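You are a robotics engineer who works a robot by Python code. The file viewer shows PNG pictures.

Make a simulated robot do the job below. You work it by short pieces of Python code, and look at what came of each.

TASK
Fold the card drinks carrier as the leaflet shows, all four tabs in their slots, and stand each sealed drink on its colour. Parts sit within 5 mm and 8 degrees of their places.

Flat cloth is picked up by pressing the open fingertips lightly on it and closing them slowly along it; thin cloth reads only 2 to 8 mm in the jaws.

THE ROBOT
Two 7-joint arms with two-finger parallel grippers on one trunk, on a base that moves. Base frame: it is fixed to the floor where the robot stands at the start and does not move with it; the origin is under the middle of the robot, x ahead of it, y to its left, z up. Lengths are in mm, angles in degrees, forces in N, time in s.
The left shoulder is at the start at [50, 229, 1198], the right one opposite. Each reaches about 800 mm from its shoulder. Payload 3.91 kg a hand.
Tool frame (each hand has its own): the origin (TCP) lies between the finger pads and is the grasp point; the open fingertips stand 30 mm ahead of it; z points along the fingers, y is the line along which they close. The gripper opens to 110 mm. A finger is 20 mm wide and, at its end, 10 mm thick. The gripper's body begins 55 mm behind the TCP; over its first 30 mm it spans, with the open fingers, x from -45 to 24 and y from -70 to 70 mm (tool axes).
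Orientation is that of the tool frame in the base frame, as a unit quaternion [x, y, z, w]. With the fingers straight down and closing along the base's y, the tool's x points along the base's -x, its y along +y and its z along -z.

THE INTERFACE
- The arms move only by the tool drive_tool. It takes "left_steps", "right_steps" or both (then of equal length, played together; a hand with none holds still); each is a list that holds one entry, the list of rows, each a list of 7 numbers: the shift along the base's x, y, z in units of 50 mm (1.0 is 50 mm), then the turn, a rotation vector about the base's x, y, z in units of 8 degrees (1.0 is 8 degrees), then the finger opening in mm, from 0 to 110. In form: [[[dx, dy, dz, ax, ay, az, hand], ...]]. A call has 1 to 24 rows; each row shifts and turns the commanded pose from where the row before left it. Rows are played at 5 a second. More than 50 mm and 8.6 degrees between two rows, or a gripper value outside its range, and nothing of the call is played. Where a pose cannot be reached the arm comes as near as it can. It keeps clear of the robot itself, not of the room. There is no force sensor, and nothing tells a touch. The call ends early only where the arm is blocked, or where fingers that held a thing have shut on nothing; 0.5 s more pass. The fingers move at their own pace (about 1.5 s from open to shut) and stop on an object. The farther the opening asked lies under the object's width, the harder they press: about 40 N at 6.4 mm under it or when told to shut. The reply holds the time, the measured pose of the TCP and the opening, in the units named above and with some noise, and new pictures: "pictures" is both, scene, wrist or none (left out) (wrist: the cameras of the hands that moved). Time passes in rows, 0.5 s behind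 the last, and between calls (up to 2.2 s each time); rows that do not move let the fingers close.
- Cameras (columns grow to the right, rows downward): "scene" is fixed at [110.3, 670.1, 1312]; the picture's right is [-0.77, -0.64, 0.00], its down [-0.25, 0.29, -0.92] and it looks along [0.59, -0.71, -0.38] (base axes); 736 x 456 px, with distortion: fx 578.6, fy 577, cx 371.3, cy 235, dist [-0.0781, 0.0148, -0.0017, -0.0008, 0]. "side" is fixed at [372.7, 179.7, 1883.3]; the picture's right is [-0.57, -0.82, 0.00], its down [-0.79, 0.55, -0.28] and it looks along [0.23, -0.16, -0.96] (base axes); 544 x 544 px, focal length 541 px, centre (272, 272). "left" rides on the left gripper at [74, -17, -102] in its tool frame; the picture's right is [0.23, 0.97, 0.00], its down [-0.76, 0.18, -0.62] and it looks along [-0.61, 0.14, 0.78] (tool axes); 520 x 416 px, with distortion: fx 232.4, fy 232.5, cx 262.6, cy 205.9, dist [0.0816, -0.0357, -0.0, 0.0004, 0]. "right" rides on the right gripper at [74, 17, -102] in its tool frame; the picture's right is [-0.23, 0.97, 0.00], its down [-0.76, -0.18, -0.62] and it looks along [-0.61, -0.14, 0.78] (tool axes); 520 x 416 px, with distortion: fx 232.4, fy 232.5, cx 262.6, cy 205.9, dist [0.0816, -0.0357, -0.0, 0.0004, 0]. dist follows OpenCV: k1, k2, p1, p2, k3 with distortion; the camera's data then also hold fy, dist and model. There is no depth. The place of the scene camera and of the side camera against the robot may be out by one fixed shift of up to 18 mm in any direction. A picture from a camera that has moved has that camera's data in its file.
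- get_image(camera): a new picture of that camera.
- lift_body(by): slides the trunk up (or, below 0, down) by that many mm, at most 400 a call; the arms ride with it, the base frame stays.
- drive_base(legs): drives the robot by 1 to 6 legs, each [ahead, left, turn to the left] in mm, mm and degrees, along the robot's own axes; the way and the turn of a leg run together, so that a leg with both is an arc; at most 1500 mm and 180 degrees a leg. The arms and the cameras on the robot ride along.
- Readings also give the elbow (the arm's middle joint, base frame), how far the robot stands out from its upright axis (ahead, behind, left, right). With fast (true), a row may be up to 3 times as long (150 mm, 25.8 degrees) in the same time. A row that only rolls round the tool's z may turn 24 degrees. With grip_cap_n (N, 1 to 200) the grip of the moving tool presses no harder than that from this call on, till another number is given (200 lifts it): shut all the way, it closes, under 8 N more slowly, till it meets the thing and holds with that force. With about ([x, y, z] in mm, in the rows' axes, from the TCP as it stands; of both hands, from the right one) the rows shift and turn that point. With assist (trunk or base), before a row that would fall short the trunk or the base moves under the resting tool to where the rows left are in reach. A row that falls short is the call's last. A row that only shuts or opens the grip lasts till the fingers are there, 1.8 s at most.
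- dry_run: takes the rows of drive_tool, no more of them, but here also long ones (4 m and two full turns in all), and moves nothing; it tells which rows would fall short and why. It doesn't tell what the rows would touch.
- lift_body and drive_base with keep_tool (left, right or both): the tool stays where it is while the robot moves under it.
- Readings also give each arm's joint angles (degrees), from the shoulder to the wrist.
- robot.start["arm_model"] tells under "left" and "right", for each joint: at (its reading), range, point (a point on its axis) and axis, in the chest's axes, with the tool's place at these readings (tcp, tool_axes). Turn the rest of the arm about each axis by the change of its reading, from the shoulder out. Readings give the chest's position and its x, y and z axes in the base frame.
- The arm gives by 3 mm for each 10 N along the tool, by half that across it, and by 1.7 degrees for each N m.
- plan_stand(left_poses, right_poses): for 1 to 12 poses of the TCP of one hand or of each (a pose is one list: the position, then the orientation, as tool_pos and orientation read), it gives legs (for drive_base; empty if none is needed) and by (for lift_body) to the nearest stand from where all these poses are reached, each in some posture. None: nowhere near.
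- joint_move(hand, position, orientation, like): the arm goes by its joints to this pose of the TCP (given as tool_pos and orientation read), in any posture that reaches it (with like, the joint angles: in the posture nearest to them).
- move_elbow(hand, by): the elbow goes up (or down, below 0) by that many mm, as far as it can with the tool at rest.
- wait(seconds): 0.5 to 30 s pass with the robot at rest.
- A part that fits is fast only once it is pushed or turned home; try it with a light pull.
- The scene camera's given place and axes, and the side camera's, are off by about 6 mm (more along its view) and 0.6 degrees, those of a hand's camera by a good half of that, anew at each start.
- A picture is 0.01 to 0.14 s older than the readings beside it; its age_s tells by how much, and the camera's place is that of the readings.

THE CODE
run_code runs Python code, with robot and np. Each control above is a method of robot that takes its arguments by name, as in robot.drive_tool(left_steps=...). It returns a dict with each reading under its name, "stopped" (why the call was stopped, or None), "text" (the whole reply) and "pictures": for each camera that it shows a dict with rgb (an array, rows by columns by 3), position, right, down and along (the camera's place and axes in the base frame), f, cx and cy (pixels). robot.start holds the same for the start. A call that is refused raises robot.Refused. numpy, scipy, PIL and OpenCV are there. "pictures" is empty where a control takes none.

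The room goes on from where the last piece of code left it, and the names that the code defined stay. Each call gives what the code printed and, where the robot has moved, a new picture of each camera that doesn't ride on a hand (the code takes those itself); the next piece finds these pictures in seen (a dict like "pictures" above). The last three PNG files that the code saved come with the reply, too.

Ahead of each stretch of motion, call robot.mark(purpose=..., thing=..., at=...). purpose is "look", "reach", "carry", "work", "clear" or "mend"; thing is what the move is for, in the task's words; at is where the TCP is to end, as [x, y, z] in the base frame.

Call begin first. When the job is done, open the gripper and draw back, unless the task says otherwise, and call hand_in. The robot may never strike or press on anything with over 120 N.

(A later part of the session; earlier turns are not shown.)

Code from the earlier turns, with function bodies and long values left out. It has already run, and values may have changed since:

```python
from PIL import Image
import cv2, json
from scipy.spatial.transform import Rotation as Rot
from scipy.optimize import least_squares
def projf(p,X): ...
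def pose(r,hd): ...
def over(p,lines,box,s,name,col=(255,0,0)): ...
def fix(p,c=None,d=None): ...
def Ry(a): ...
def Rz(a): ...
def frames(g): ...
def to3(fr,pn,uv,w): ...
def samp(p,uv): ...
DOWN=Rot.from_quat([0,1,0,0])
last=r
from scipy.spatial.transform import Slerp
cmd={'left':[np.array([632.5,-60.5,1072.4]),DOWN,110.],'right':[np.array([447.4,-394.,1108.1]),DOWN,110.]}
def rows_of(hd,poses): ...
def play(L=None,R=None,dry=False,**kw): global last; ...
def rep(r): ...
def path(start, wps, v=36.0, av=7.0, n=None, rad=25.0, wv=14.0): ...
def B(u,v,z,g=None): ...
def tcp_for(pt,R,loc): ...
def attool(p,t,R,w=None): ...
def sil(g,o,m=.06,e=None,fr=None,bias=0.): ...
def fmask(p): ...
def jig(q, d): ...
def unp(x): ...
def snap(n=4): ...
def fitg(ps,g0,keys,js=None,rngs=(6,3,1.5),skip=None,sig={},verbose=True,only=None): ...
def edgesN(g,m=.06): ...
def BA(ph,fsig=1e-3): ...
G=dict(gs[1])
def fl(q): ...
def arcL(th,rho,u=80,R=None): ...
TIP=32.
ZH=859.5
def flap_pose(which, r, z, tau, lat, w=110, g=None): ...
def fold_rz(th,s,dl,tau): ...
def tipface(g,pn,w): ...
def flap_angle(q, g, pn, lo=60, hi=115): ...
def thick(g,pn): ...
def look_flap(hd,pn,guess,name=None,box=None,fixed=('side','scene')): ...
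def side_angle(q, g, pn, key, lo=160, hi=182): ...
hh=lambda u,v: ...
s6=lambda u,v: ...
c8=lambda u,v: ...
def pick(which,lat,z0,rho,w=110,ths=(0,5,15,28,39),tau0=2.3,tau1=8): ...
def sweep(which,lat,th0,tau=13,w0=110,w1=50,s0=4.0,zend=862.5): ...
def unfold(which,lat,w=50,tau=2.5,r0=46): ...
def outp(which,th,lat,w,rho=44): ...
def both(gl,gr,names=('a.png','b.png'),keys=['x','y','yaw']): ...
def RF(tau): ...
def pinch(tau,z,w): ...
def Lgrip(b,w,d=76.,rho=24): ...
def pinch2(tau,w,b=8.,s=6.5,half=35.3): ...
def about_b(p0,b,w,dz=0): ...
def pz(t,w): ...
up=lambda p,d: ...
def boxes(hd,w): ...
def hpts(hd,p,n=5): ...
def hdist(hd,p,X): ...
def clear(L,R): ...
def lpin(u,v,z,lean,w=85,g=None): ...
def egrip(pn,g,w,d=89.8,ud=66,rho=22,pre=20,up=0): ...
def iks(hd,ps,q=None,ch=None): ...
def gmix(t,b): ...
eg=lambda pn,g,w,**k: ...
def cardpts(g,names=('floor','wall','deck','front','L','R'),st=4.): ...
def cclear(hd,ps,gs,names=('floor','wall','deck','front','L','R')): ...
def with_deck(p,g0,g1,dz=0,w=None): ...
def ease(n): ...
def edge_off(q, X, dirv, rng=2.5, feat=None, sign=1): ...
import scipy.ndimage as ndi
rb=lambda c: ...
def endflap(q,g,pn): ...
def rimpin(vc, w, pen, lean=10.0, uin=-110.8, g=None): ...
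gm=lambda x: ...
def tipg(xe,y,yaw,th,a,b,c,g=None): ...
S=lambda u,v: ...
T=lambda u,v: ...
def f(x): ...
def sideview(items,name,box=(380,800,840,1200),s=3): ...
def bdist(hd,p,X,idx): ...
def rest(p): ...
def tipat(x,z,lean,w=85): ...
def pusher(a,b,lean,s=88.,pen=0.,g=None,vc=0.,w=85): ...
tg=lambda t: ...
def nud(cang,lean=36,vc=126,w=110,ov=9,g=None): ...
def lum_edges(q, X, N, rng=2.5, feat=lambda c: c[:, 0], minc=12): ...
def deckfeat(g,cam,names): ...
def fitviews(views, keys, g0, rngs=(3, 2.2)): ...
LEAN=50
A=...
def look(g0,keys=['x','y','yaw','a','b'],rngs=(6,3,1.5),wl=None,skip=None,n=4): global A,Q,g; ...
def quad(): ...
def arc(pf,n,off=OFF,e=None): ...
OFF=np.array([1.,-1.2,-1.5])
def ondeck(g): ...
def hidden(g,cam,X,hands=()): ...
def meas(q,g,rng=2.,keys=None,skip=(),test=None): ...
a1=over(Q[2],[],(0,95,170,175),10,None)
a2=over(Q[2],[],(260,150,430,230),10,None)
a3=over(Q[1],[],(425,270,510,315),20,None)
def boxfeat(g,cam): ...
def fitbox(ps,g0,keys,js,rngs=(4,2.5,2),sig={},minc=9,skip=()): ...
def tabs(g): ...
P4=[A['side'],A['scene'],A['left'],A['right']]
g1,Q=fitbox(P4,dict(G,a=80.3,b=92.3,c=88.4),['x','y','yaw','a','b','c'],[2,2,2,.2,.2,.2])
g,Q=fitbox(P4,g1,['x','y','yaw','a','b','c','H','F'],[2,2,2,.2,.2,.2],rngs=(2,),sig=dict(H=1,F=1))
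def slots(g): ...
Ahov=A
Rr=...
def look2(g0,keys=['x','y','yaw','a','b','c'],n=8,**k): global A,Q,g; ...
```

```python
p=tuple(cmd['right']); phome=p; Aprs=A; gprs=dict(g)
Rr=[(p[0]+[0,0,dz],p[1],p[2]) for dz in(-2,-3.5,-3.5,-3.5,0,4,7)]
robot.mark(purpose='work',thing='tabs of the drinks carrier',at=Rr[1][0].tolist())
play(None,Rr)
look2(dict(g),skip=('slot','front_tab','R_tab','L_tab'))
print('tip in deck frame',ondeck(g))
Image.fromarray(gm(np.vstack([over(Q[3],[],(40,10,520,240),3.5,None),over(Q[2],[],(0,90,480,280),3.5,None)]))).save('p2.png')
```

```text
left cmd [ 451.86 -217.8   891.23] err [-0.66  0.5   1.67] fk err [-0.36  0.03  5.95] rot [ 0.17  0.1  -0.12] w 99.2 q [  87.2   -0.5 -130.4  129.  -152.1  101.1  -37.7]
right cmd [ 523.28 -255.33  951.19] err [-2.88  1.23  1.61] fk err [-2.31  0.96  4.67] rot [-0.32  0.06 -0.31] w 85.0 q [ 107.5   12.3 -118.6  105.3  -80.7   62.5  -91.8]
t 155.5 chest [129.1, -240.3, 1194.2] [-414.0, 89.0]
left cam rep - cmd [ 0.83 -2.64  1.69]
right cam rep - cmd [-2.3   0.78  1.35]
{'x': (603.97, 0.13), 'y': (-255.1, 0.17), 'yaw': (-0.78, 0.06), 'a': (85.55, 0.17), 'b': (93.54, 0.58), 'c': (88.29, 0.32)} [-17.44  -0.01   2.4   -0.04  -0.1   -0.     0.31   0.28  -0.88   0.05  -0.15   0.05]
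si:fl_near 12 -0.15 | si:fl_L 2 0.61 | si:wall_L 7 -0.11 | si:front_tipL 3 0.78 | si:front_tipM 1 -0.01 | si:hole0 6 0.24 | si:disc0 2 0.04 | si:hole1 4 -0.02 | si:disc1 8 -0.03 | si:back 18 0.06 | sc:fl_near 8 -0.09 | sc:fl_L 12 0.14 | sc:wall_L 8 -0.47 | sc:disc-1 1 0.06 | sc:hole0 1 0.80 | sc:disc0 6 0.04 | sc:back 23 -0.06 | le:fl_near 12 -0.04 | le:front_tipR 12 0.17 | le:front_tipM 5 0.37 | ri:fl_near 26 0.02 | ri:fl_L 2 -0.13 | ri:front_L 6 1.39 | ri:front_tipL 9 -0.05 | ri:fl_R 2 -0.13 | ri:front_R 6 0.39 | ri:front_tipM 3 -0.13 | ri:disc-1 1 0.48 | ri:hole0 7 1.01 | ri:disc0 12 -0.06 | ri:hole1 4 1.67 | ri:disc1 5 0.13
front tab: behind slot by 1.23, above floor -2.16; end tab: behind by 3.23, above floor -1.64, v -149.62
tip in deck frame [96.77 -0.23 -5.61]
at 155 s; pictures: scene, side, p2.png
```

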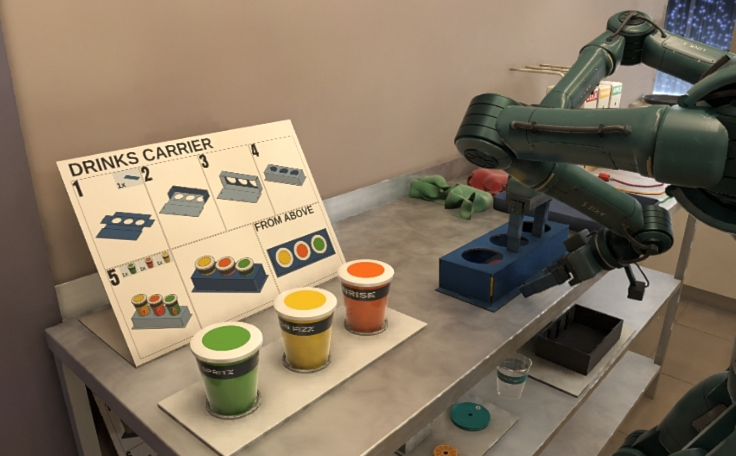

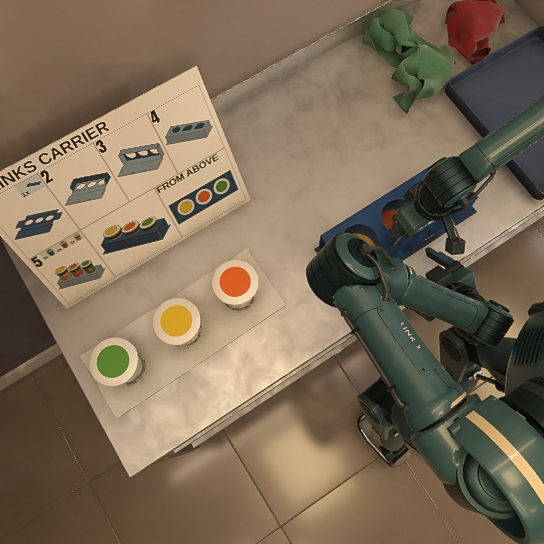

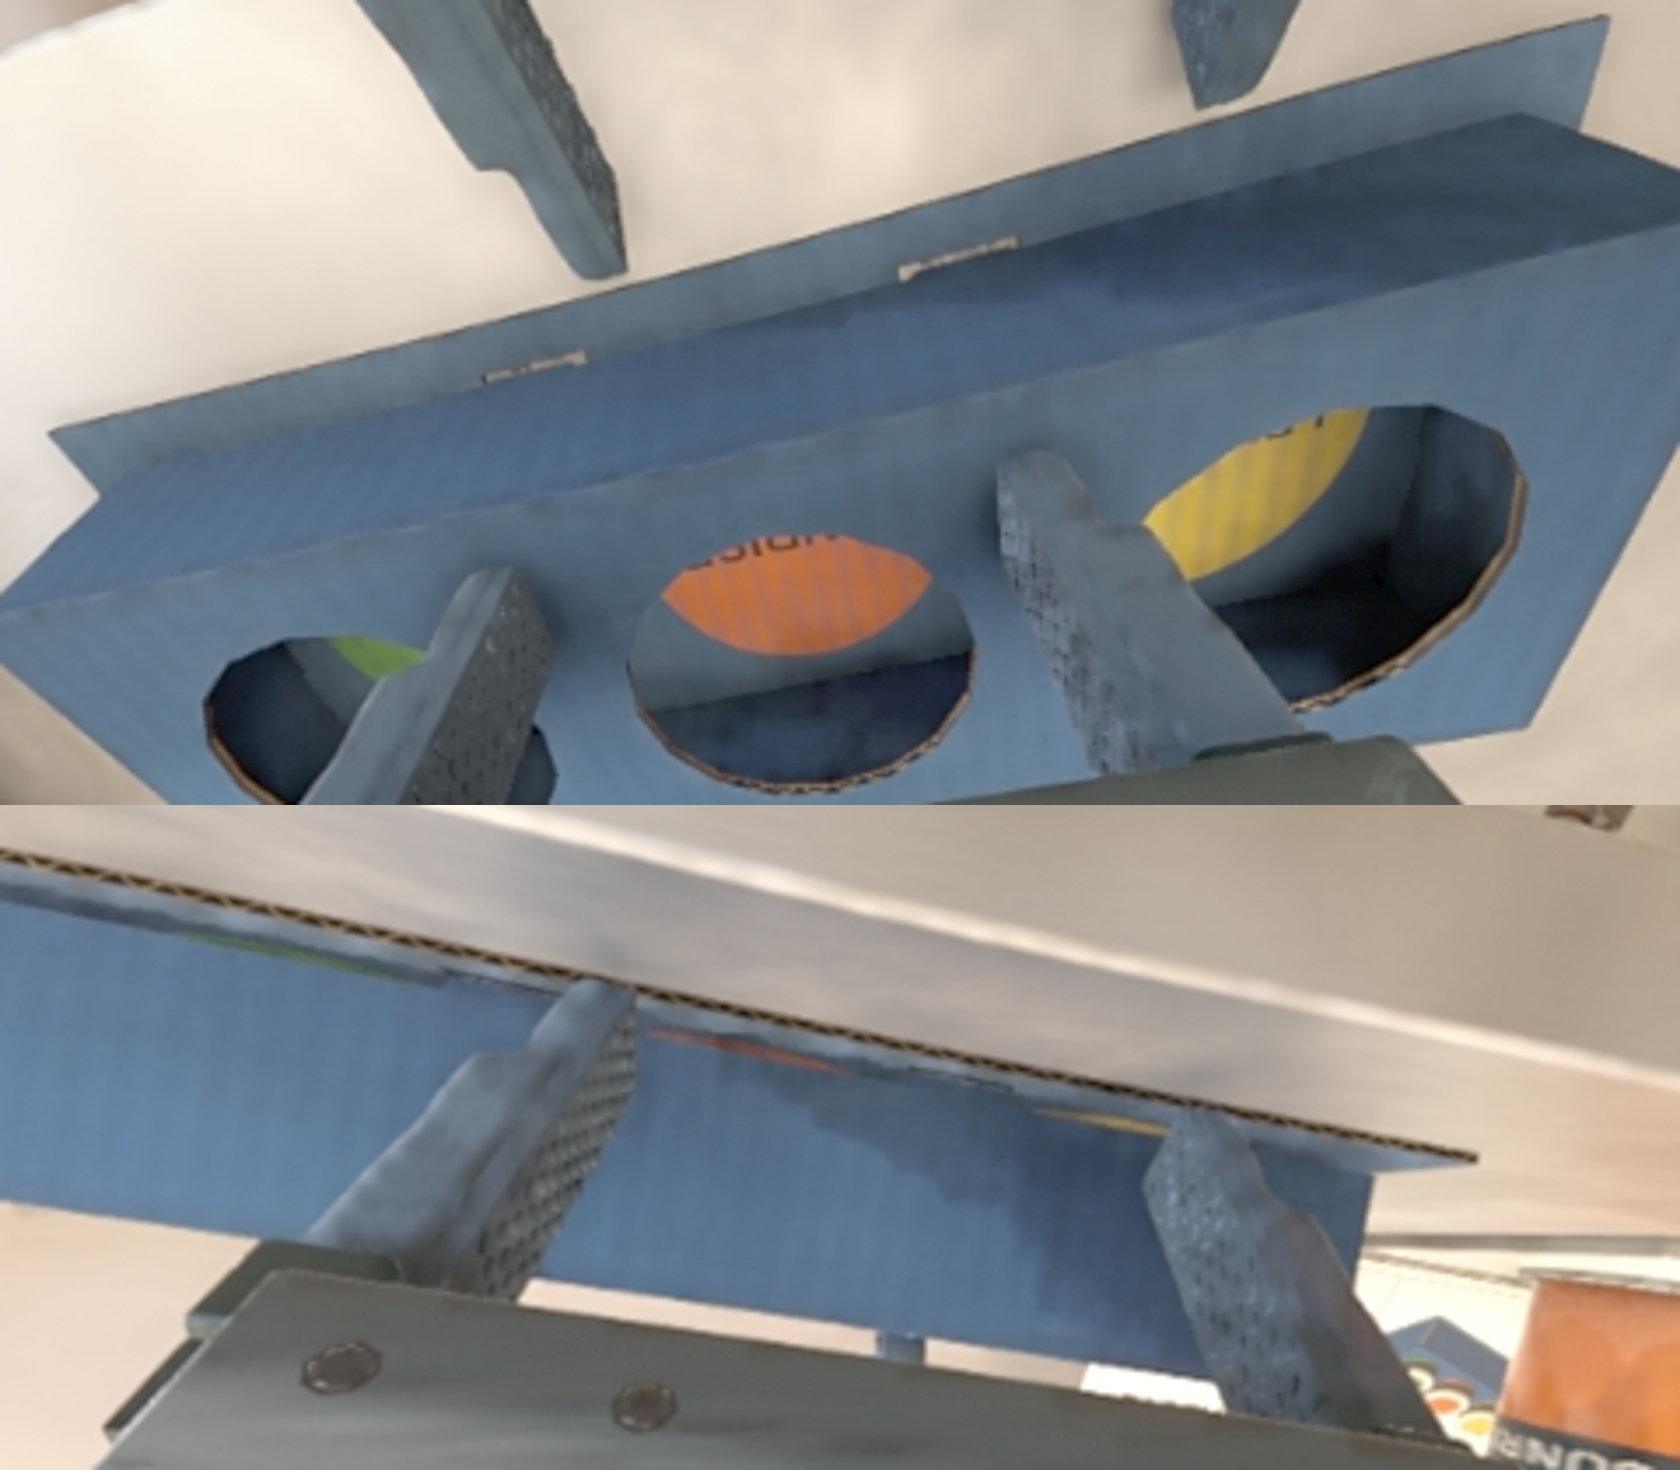

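```python
Arel=A
def frontview(q,u,v0,v1,z0,z1,sv=5,sz=20,g=None):
    g=g or G; vs=np.arange(v1,v0,-1/sv); zs=np.arange(z1,z0,-1/sz); V,Z=np.meshgrid(vs,zs)
    X=np.array([g['x'],g['y'],0])+Rz(g['yaw']).apply(np.c_[np.full(V.size,u),V.ravel(),Z.ravel()])
    uv=projf(q,X).reshape(len(zs),len(vs),2).astype(np.float32)-SH; im=cv2.remap(q['rgb'],uv[...,0],uv[...,1],cv2.INTER_CUBIC).copy()
    for z in range(int(np.ceil(z0)),int(z1)+1):
        y=int((z1-z)*sz); cv2.line(im,(0,y),(12,y),(255,0,0),1); cv2.putText(im,str(z),(14,y+4),0,.4,(255,255,0),1)
        for x in range(200,im.shape[1],200): cv2.line(im,(x,y),(x+4,y),(255,0,0),1)
    return im
SH=.5
gp,Qp=fitbox([Aprs[k] for k in('side','scene','left','right')],gprs,['x','y','yaw','a','b','c','F'],[2,2,2,.2,.2,.2],rngs=(2.5,2),skip=('slot','front_tab','R_tab','L_tab'))
qL=Qp[2]
ims=[frontview(dict(qL,rgb=X_['left']['rgb']),-107,-150,170,855,868,g=gp) for X_ in(Aprs,Arel)]+[frontview(dict(qL,rgb=X_['left']['rgb']),-105.5,-150,170,909,922,g=gp) for X_ in(Aprs,Arel)]+[frontview(dict(qL,rgb=Ahov['left']['rgb']),-106.5,-150,170,867,880,g=gp)]
Image.fromarray(gm(np.vstack(ims))).save('p2.png')
```

```text
{'x': (604.66, 0.11), 'y': (-255.85, 0.18), 'yaw': (-0.9, 0.06), 'a': (87.55, 0.13), 'b': (92.51, 0.29), 'c': (88.26, 0.34), 'F': (52.27, 0.44)} [-3.04 -1.12 -1.17 -0.01 -0.06 -0.01  0.68 -0.9   0.1   0.04  0.06  0.12]
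si:fl_near 13 -0.06 | si:fl_L 2 0.66 | si:wall_L 7 -0.17 | si:front_tipL 3 1.10 | si:front_tipM 1 -0.13 | si:hole0 5 -0.34 | si:disc0 2 -0.28 | si:hole1 4 -0.38 | si:disc1 9 0.04 | si:back 18 -0.00 | sc:fl_near 8 -0.11 | sc:fl_L 12 0.08 | sc:wall_L 8 -0.35 | sc:front_tipL 9 -0.16 | sc:front_tipM 8 -0.03 | sc:hole0 1 0.86 | sc:disc0 7 -0.07 | sc:hole1 3 -0.28 | sc:back 23 -0.04 | le:fl_near 21 -0.01 | le:fl_L 3 -0.57 | le:front_L 1 0.10 | le:front_tipL 7 0.06 | le:front_tipR 10 0.13 | le:front_tipM 7 -0.19 | ri:fl_near 26 0.06 | ri:fl_L 2 -0.03 | ri:front_L 5 -0.04 | ri:front_tipL 9 -0.03 | ri:fl_R 1 -0.11 | ri:front_R 6 -0.17 | ri:front_tipM 7 0.08 | ri:hole-1 1 1.69 | ri:disc-1 1 0.18 | ri:hole0 8 -0.02 | ri:disc0 12 -0.16 | ri:hole1 4 1.52 | ri:disc1 5 0.11
front tab: behind slot by 0.29, above floor -2.73; end tab: behind by 2.26, above floor -2.43, v -149.62
at 155 s; pictures: p2.png
```

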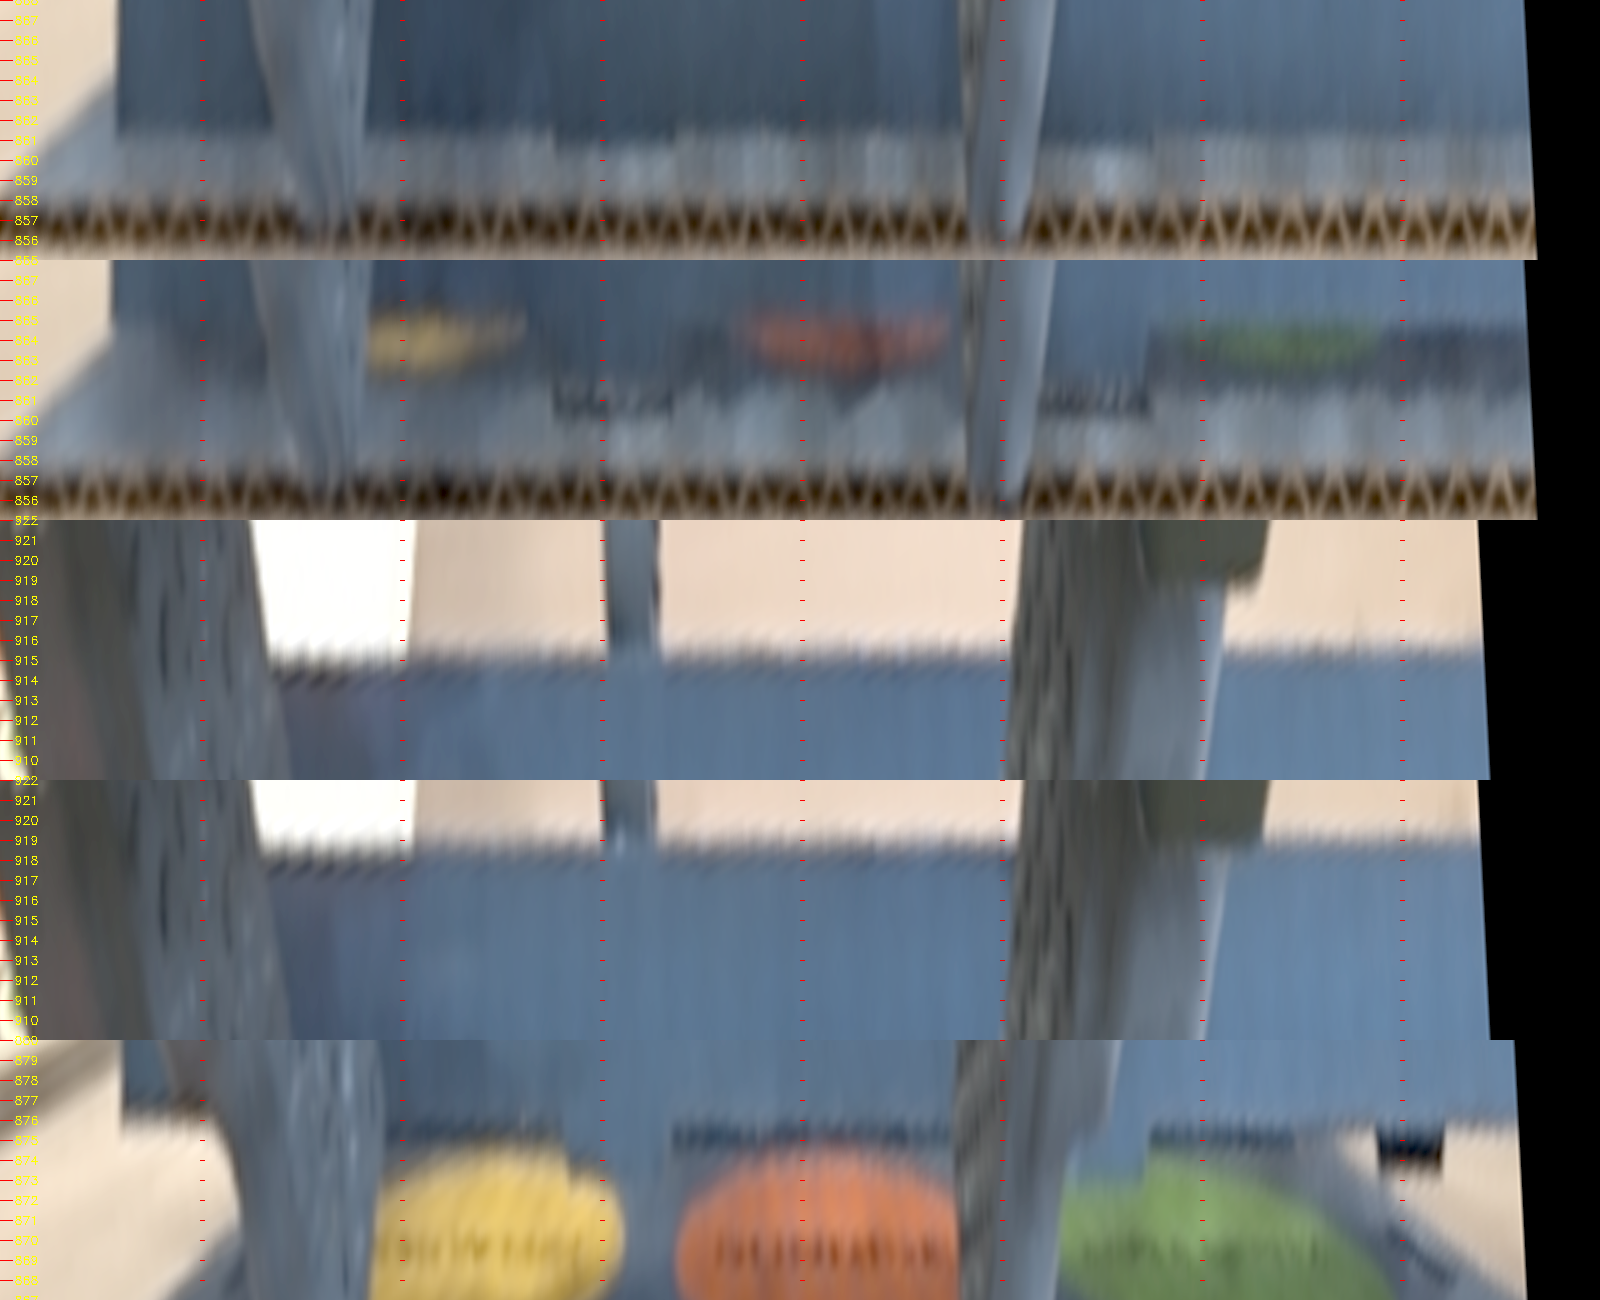

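```python
G.update(x=603.8,y=-255.6,yaw=-.85,F=52.3,E=52.2)
def swing(p,da,d=(0,0,0),g=None):
    g=g or G; o=B(0,0,ZH,g); tip=p[0]+p[1].apply([10,0,TIP]); T=Rz(g['yaw'])*Ry(-da)*Rz(-g['yaw']); return (p[0]+o+T.apply(tip-o)-tip+np.array(d,float),p[1],p[2])
p=tuple(cmd['right']); prel=p
Rr=[swing(p,da) for da in(-3,-7,-10,-8,-4,-1,1,2.4)]+[swing(p,2.4,d) for d in((0,0,-4),(-.7,0,-8),(-2,0,-11),(-3,0,-11))]
print(np.array([q[0] for q in Rr]))
robot.mark(purpose='work',thing='tabs of the drinks carrier',at=Rr[-1][0].tolist())
play(None,Rr)
look2(dict(G,a=89.5,b=90.5,c=89.5),skip=('slot','front_tab','R_tab','L_tab'),rngs=(3,2,2))
print('tip in deck frame',ondeck(g))
def rep_img():
    Image.fromarray(gm(np.vstack([over(Q[3],[],(40,10,497,240),3.5,None)[:,:1599],frontview(Q[2],-107,-150,170,855,868,g=g)[:,:1599],frontview(Q[2],-106.5,-150,170,909,922,g=g)[:,:1599]]))).save('p2.png')
rep_img()
```

```text
[[ 526.51 -255.37  955.79]
 [ 531.18 -255.44  961.64]
 [ 534.95 -255.5   965.81]
 [ 532.41 -255.46  963.06]
 [ 527.64 -255.39  957.28]
 [ 524.33 -255.34  952.74]
 [ 522.26 -255.31  949.62]
 [ 520.88 -255.29  947.4 ]
 [ 520.88 -255.29  943.4 ]
 [ 520.18 -255.29  939.4 ]
 [ 518.88 -255.29  936.4 ]
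 [ 517.88 -255.29  936.4 ]]
left cmd [ 451.86 -217.8   891.23] err [-2.46  0.6   1.27] fk err [-0.59  0.24  4.88] rot [ 0.28  0.05 -0.07] w 99.2 q [  87.1   -0.6 -130.6  128.9 -152.2  101.1  -37.6]
right cmd [ 517.88 -255.29  936.4 ] err [-0.38  1.89 11.7 ] fk err [ 0.93  0.89 14.45] rot [ 0.02 -0.41 -0.42] w 85.0 q [ 106.8   12.4 -118.7  105.9  -82.2   62.1  -90.7]
t 157.9 chest [128.2, -241.5, 1193.3] [-414.0, 89.0]
left cam rep - cmd [ 0.23 -2.74  1.29]
right cam rep - cmd [ 0.01  0.15 11.55]
{'x': (603.62, 0.12), 'y': (-255.4, 0.19), 'yaw': (-0.83, 0.07), 'a': (87.88, 0.11), 'b': (92.29, 0.13), 'c': (88.34, 0.13)} [-8.8  -6.45  0.82 -0.1  -0.06  0.03  0.25 -1.42 -0.02 -0.    0.03  0.08]
si:fl_near 7 -0.23 | si:fl_L 2 0.16 | si:wall_L 7 -0.33 | si:front_tipL 3 -0.02 | si:front_tipM 2 -0.00 | si:hole0 6 -0.44 | si:disc0 3 0.04 | si:hole1 5 0.21 | si:disc1 9 -0.00 | si:back 17 -0.04 | sc:fl_near 8 -0.15 | sc:fl_L 12 0.12 | sc:wall_L 8 -0.51 | sc:front_tipL 10 -0.11 | sc:front_tipM 6 -0.11 | sc:disc0 7 0.08 | sc:hole1 7 -0.25 | sc:back 24 -0.02 | le:fl_near 22 -0.02 | le:fl_L 3 -0.10 | le:front_L 2 0.04 | le:front_tipL 7 -0.02 | le:front_tipR 12 0.04 | le:front_tipM 7 -0.20 | ri:fl_near 26 -0.01 | ri:fl_L 2 0.03 | ri:front_L 5 0.00 | ri:front_tipL 9 0.00 | ri:fl_R 1 -0.05 | ri:front_R 6 -0.21 | ri:front_tipR 1 0.44 | ri:front_tipM 7 0.04 | ri:hole0 10 -0.06 | ri:disc0 12 -0.13 | ri:hole1 2 1.15 | ri:disc1 5 0.06
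front tab: behind slot by 0.16, above floor -2.95; end tab: behind by 2.04, above floor -2.71, v -149.62
tip in deck frame [96.78  0.86 -2.52]
at 158 s; pictures: scene, side, p2.png
```

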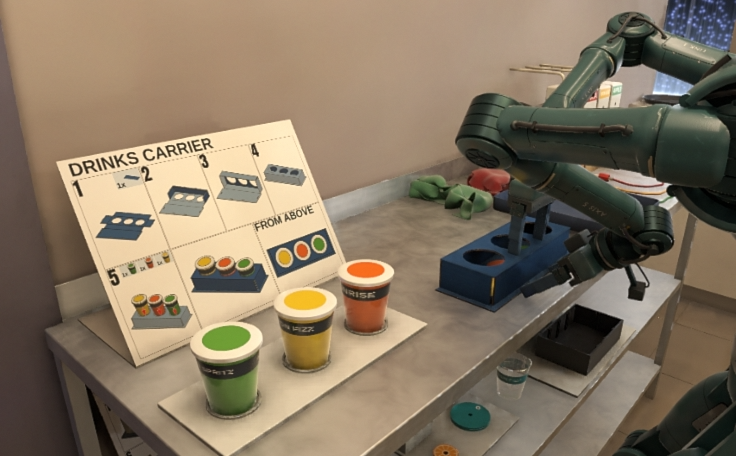

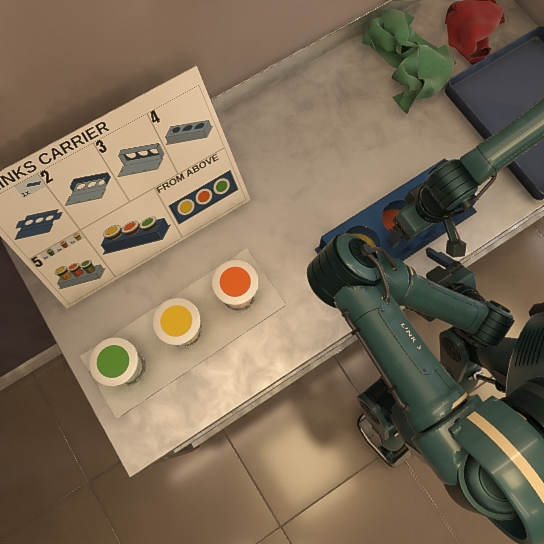

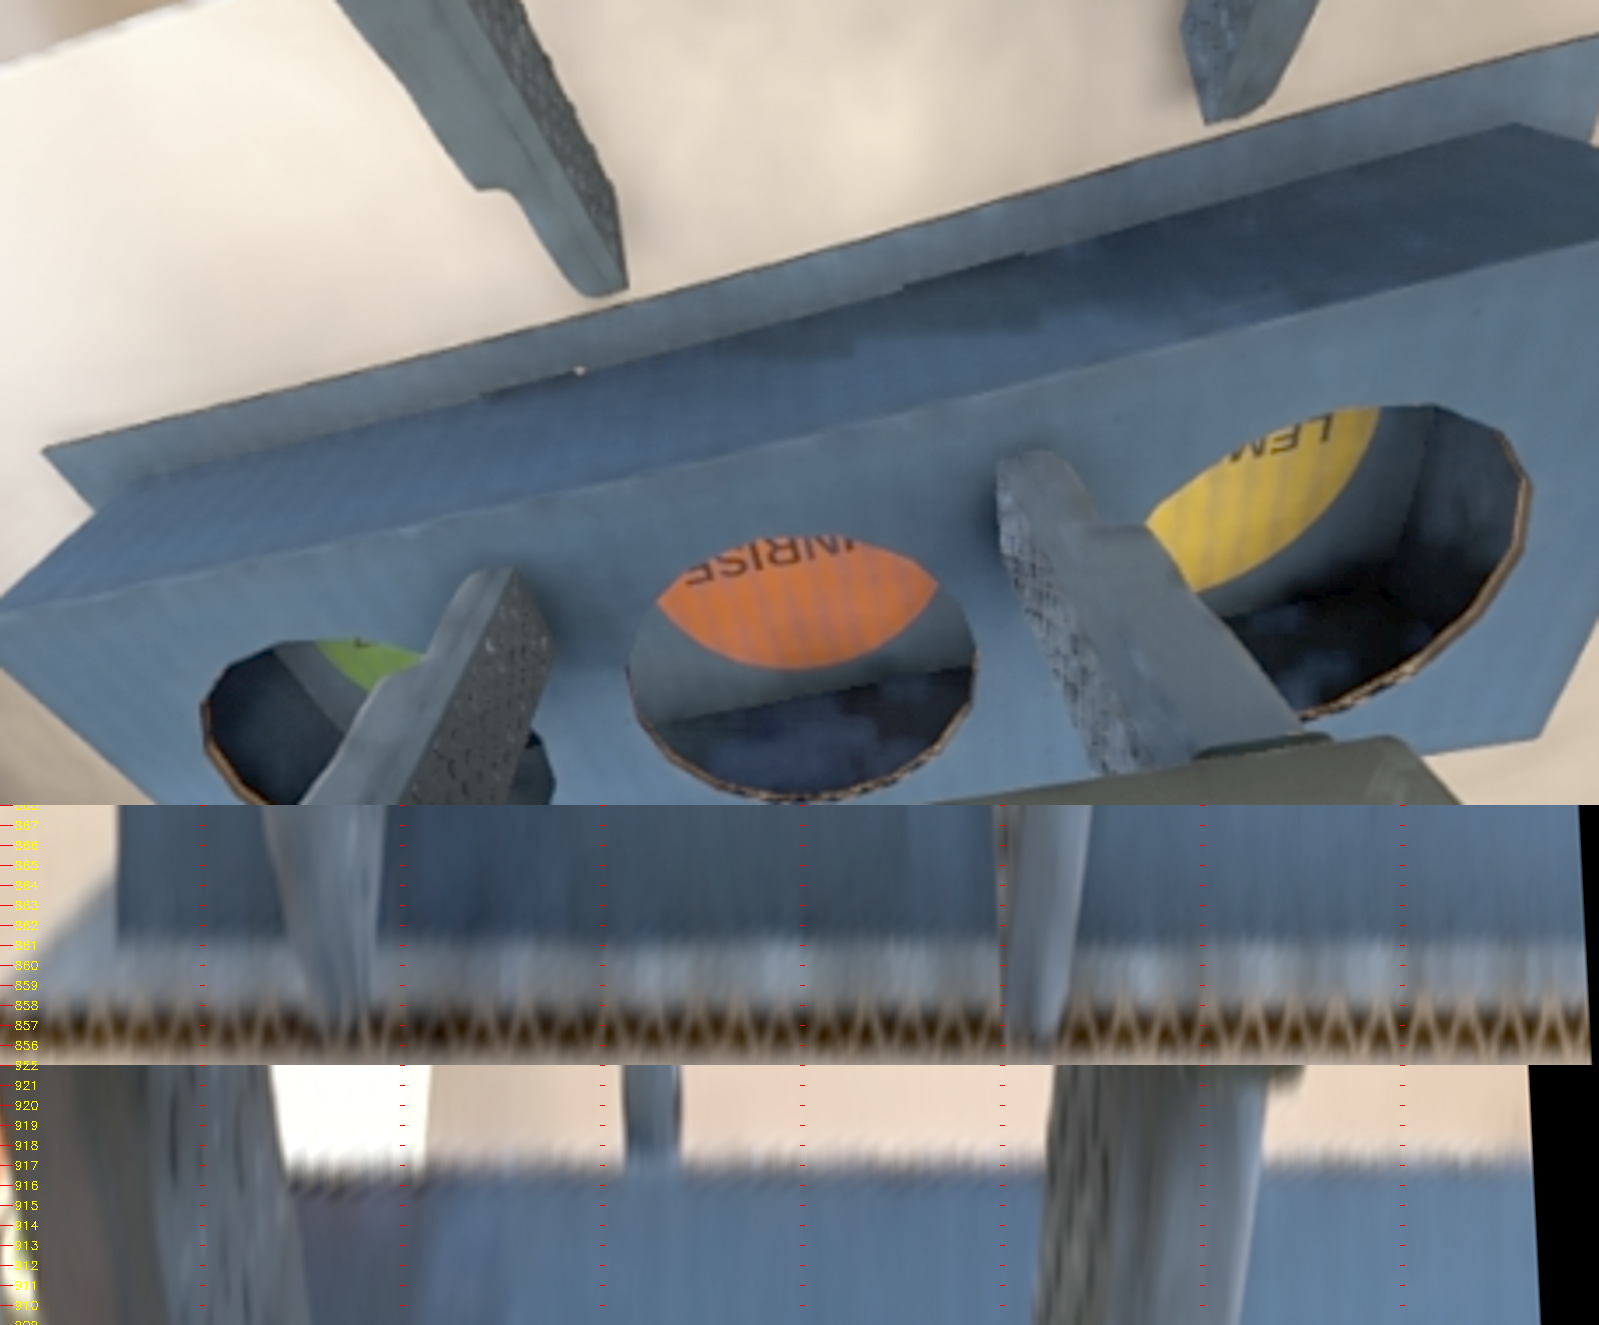

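```python
Aprs2=A; gprs2=dict(g); p=tuple(cmd['right'])
Rr=[(p[0]+d,p[1],p[2]) for d in np.array([[2,0,3],[2.5,0,8],[3,0,12],[4,0,15]])]
robot.mark(purpose='work',thing='tabs of the drinks carrier',at=Rr[-1][0].tolist())
play(None,Rr)
A=snap(8)
ims=[frontview(dict(qL,rgb=X_['left']['rgb']),-108,-150,170,855,868,g=gp) for X_ in(Aprs2,A)]+[frontview(dict(qL,rgb=X_['left']['rgb']),-106.5,-150,170,911,922,g=gp) for X_ in(Aprs2,A)]
Image.fromarray(gm(np.vstack([i[:,:1599] for i in ims]+[over(fix(A['right']),[],(40,10,497,200),3.5,None)[:,:1599]]))).save('p2.png')
```

```text
left cmd [ 451.86 -217.8   891.23] err [-0.46 -0.4   1.37] fk err [-0.36  0.03  5.95] rot [ 0.28  0.1  -0.07] w 99.2 q [  87.2   -0.5 -130.4  129.  -152.1  101.1  -37.7]
right cmd [ 521.88 -255.29  951.4 ] err [-2.58  0.39  1.6 ] fk err [-2.11  0.16  5.13] rot [-0.2  -0.06 -0.42] w 85.0 q [ 107.2   12.7 -118.1  105.7  -81.2   63.   -91.5]
t 159.1 chest [129.1, -240.8, 1193.5] [-414.0, 89.0]
left cam rep - cmd [ 0.93 -2.64  1.79]
right cam rep - cmd [-2.49 -0.65  1.15]
at 159 s; pictures: scene, side, p2.png
```

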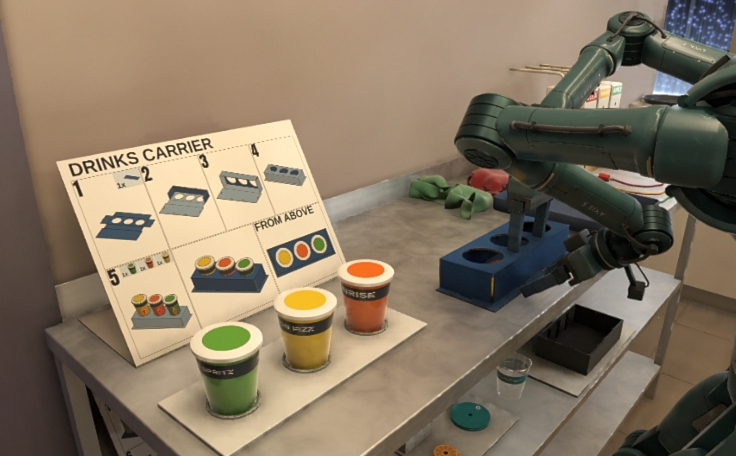

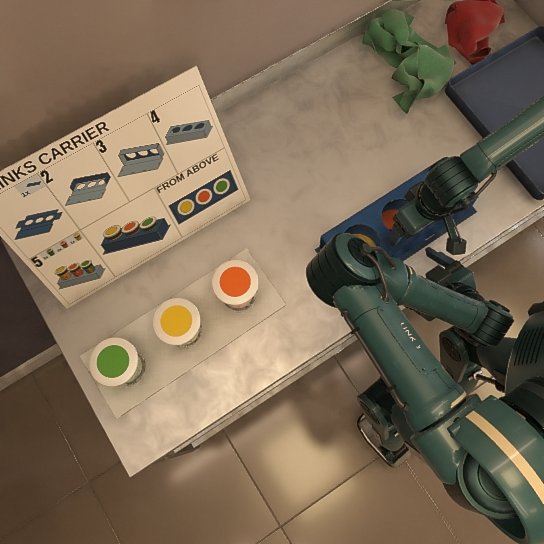

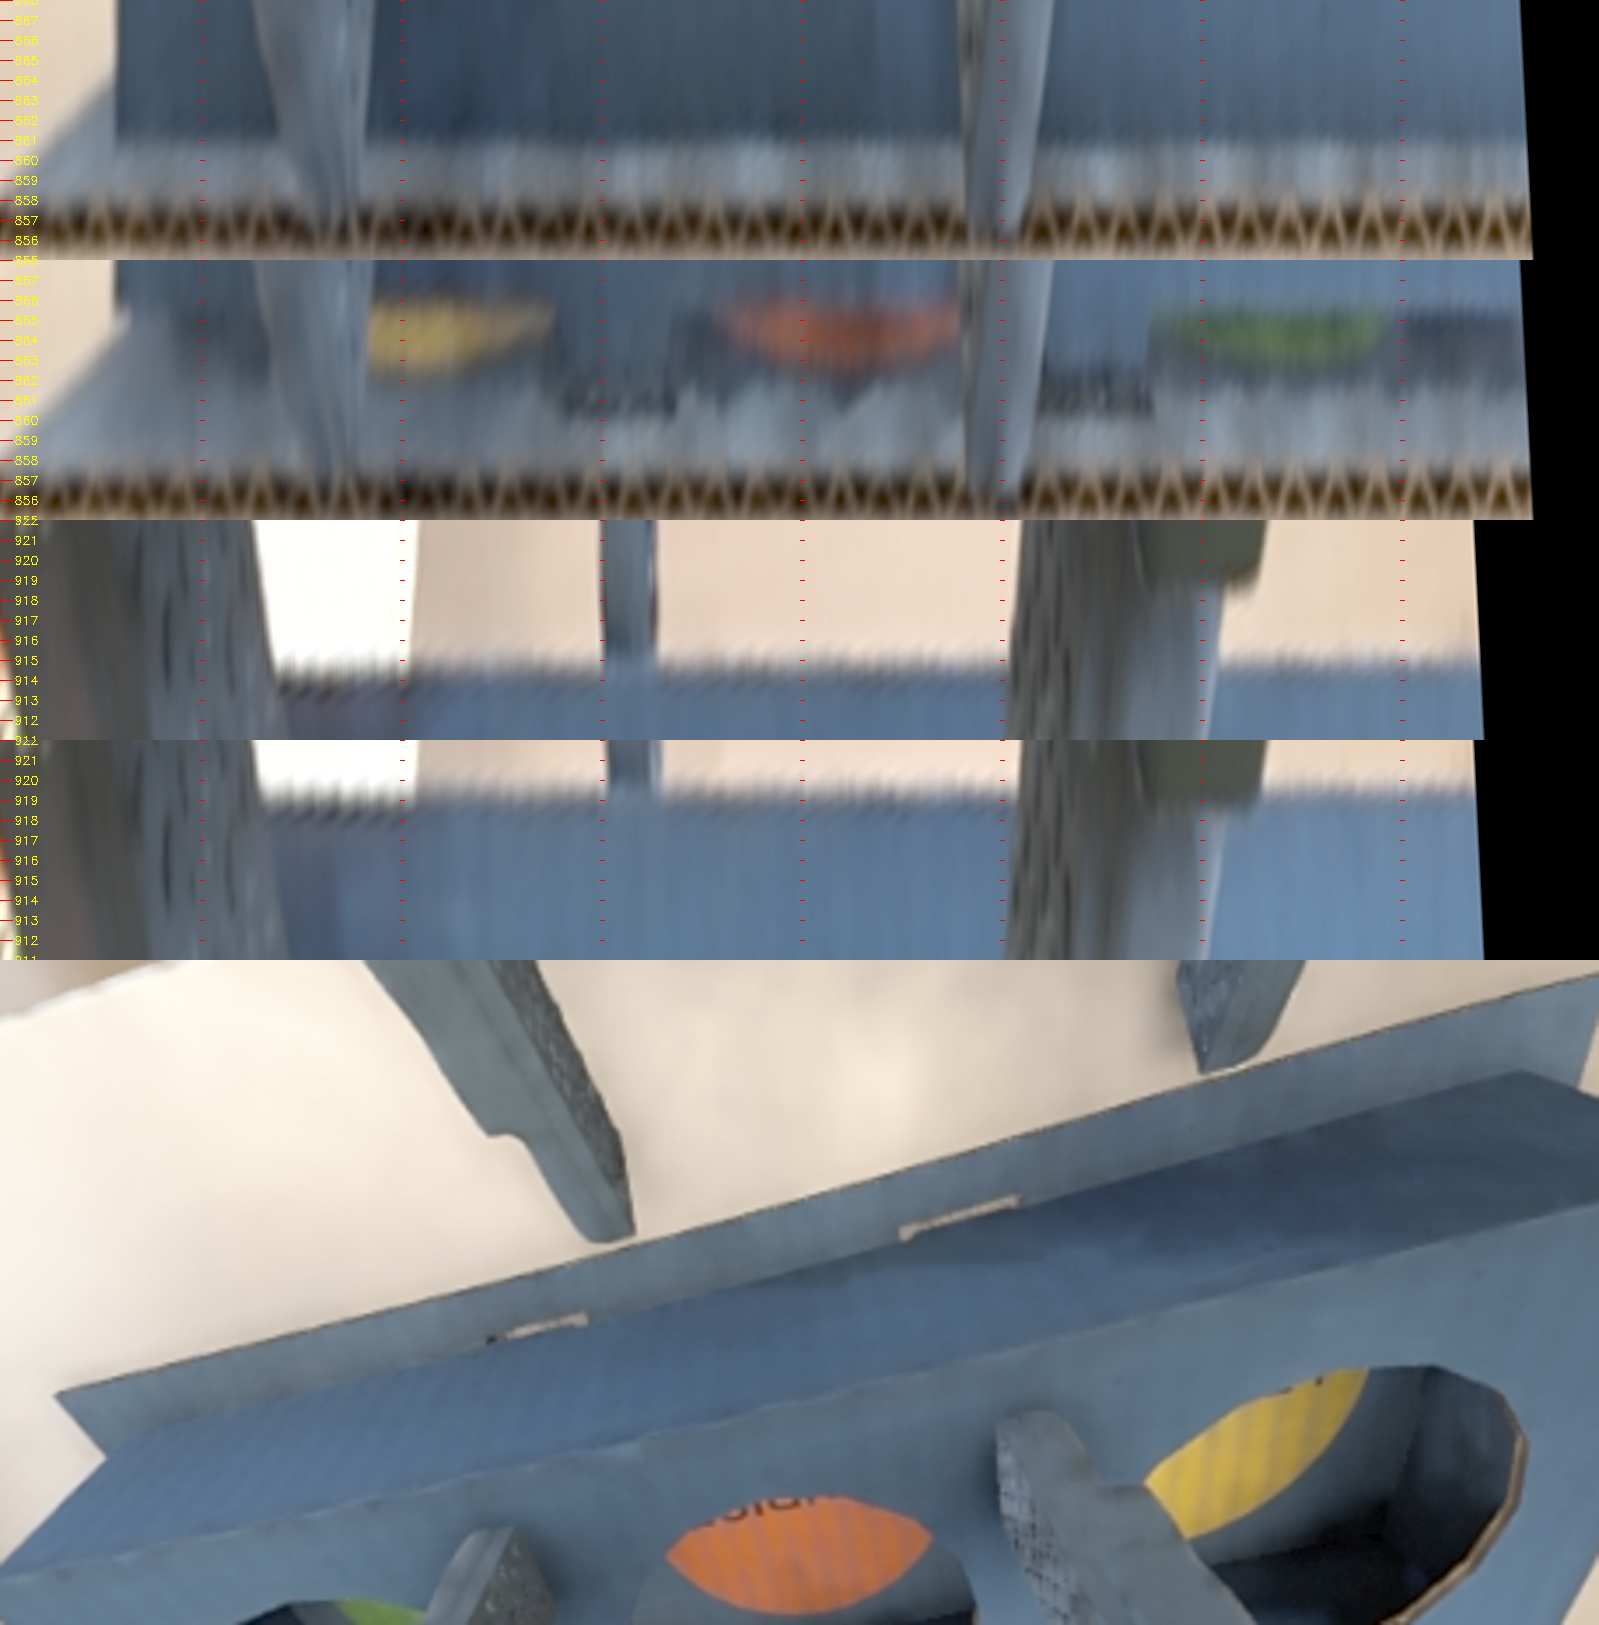

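```python
Image.fromarray(np.hstack([over(fix(A['scene']),[],(150,120,350,300),5,None),over(fix(A['side']),[],(90,70,250,250),5,None)])).save('p2.png')
look2(dict(G,a=85,b=92.4,c=88.2),['x','y','yaw','a'],skip=('slot','front_tab','R_tab','L_tab'),rngs=(2.5,2))
G.update(x=g['x'],y=g['y'],yaw=g['yaw'],a=g['a'],b=92.4,c=88.2)
def hole_pose(g,depth,w,dpsi=0,pen=0,d=(0,0,0)):
    # right fingers in the middle hole, square to the deck; pen presses along the wall toward the floor crease
    fr=frames(g); R=fr['deck'][1]*Ry(180-dpsi)*Rz(-90)*DOWN
    return (tcp_for(to3(fr,'deck',[g['hu'],0],-1.5)[0],R,[0,0,TIP-depth])-fr['wall'][1].apply([pen,0,0])+np.array(d,float),R,w)
ab=[(88,92),(90,84),(95,75),(100,66),(105,56),(110,45),(115,35),(120,25),(128,10),(136,-4),(138,-12),(138,-18),(110,18),(89,39),(89,65),(89,91)]
HP=[hole_pose(dict(G,a=a,b=b),19,50) for a,b in ab]
play(None,[hole_pose(G,-30,36)]+HP,dry=True); iks('right',[HP[i] for i in(0,5,9,10,11,13)])
print('corner heights',[round(to3(frames(dict(G,a=a,b=b)),'L',[3.8,52.2],0)[0][2]-861,1) for a,b in ab])
```

```text
left cam rep - cmd [ 0.93 -2.64  1.79]
right cam rep - cmd [-2.49 -0.65  1.15]
{'x': (603.07, 0.12), 'y': (-255.73, 0.19), 'yaw': (-0.67, 0.09), 'a': (85.01, 0.06)} [-2.47  0.09 -1.87 -0.07 -1.13  0.06  0.28 -0.69 -0.13  0.04  0.04  0.1 ]
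si:fl_near 10 -0.19 | si:fl_L 1 0.09 | si:wall_L 7 -0.16 | si:front_tipL 2 0.00 | si:front_tipM 1 -0.66 | si:hole0 5 -0.40 | si:disc0 2 -0.07 | si:hole1 6 -0.68 | si:disc1 8 0.11 | si:back 18 -0.02 | sc:fl_near 7 -0.25 | sc:fl_L 12 0.11 | sc:wall_L 8 -0.22 | sc:front_tipM 1 0.72 | sc:disc0 5 0.09 | sc:back 23 -0.04 | le:fl_near 22 -0.02 | le:fl_L 3 -0.19 | le:front_L 1 0.08 | le:front_tipL 5 0.02 | le:front_tipM 1 -0.22 | le:disc0 4 -0.12 | le:disc1 3 0.15 | ri:fl_near 26 0.02 | ri:fl_L 2 -0.02 | ri:front_L 5 0.05 | ri:front_tipL 10 0.02 | ri:fl_R 1 -0.07 | ri:front_R 7 -0.07 | ri:front_tipM 3 0.03 | ri:disc-1 1 0.15 | ri:hole0 9 -0.06 | ri:disc0 11 -0.10 | ri:hole1 3 0.10 | ri:disc1 5 0.13
front tab: behind slot by 0.12, above floor 2.11; end tab: behind by 2.15, above floor -0.29, v -149.62
DRY every row is in reach
right [ 552. -255.  928.] [ 109.    8. -127.   96.  -72.   56.  -12.] 0.0 elbow [ 477. -495. 1282.]
right [ 543. -255.  946.] [  99.    8. -118.   78.  -52.   78.  -32.] 0.0 elbow [ 487. -498. 1233.]
right [ 540. -255.  946.] [  88.    2. -115.   56.  -40.  101.  -42.] 0.0 elbow [ 490. -464. 1177.]
right [ 544. -255.  947.] [  85.   -1. -114.   47.  -38.  108.  -44.] 0.0 elbow [ 488. -447. 1161.]
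right [ 549. -255.  949.] [  90.  -11. -144.   36.  -10.  112.  -57.] 2.0 elbow [ 482. -399. 1176.]
right [ 583. -255.  964.] [  91.  -12. -144.   30.  -13.  112.  -59.] 3.2 elbow [ 480. -392. 1184.]
corner heights [np.float64(0.3), np.float64(1.0), np.float64(1.6), np.float64(2.0), np.float64(2.5), np.float64(3.5), np.float64(4.1), np.float64(4.7), np.float64(4.8), np.float64(3.9), np.float64(7.0), np.float64(11.8), np.float64(20.1), np.float64(23.4), np.float64(7.2), np.float64(0.3)]
at 159 s; pictures: scene, side, p2.png
```

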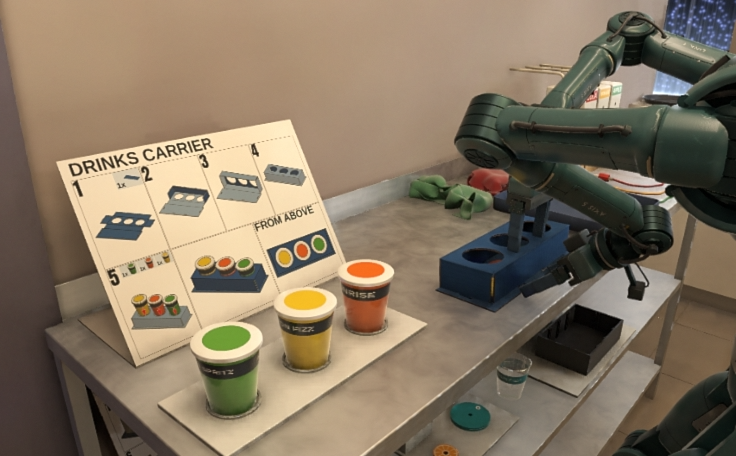

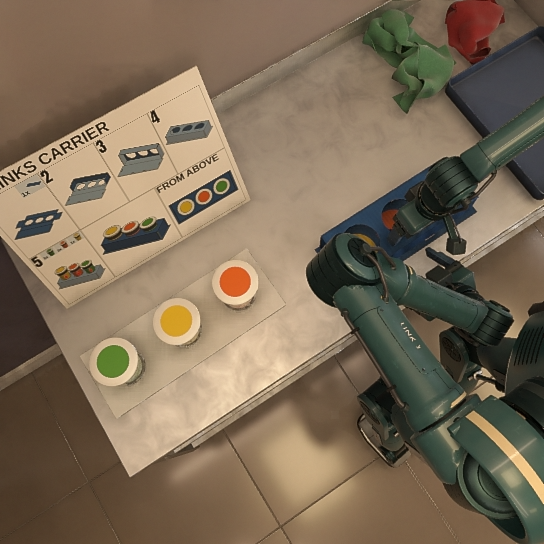

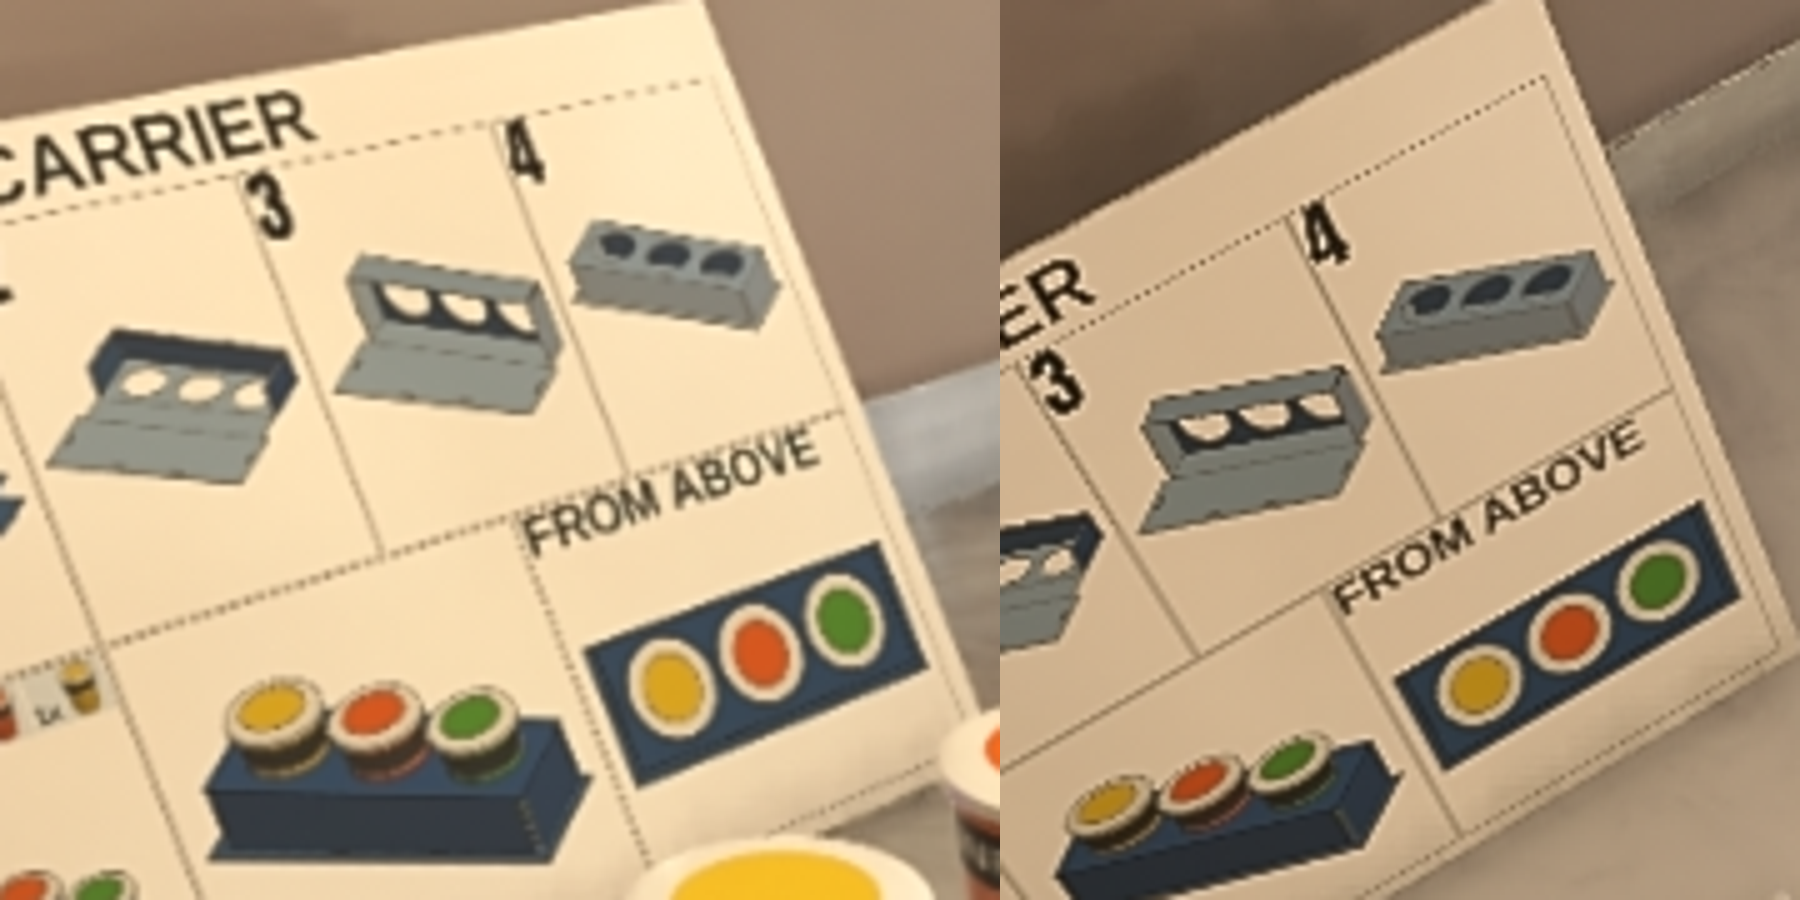

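```python
l0=tuple(cmd['left']); r0=tuple(cmd['right']); V2,W2=112,24
L1=path(l0,[lpin(-138,V2-12,905,LEAN,40),lpin(-128,V2,931,LEAN,W2),lpin(-93,V2,931,LEAN,W2),lpin(-93,V2,920,LEAN,W2),lpin(-96,V2,912,LEAN,W2)],n=10,rad=10)
clear(L1,None); cclear('left',L1,G)
Gk=dict(G,a=87.7)
hp=hole_pose(Gk,19,38,d=(2.5,-.6,-1)); hv=hole_pose(Gk,-22,38,d=(2.5,-.6,-1))
mid=(hv[0]+[10,0,2],Slerp([0,1],Rot.concatenate([r0[1],hv[1]]))(.3),65)
R1=path(r0,[(r0[0]+[2,0,8],),mid,hv,hp],n=15,rad=10)
clear([L1[-1]],R1); cclear('right',R1,Gk)
for hd,q in(('left',L1),('right',R1)):
    r=np.array(rows_of(hd,q)); print(np.round(np.linalg.norm(r[:,:3],axis=1)*50),np.round(np.linalg.norm(r[:,3:6],axis=1)*8,1))
play(L1,[r0]*9+R1,dry=True);
```

```text
hands [38, 32, 25, 29, 29, 18, 15, 15, 15, 15]
lowest [872, 881, 892, 903, 916, 932, 936, 935, 923, 917]
left to card [16, 17, 19, 21, 22, 25, 16, 10, -1, -5]
hands [17, 19, 26, 33, 41, 42, 43, 48, 55, 63, 63, 58, 53, 47, 47]
lowest [917, 917, 917, 917, 917, 917, 917, 917, 917, 917, 917, 917, 917, 917, 917]
right to card [13, 15, 18, 21, 22, 22, 22, 22, 22, 22, 22, 21, 18, 4, 4]
[ 8. 16. 20. 20. 19. 19. 17. 18. 12.  6.] [0.  0.1 0.1 0.1 0.1 0.  0.  0.  0.  0. ]
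[ 9.  9. 12. 12.  6.  1.  1.  1.  1.  1.  1.  1.  5. 25. 12.] [1.4 6.  7.5 7.5 7.5 7.5 7.5 7.5 7.5 7.5 7.5 7.5 6.9 0.  0. ]
DRY left hand would fall short: row 6 (row 6: joint 4 at its end (1 is at the shoulder); short by 17.0 mm and 0.0 degrees; another posture of the arm reaches the last pose; with assist the robot looks for a place from which the rows are in reach)
at 159 s; pictures: scene, side
```

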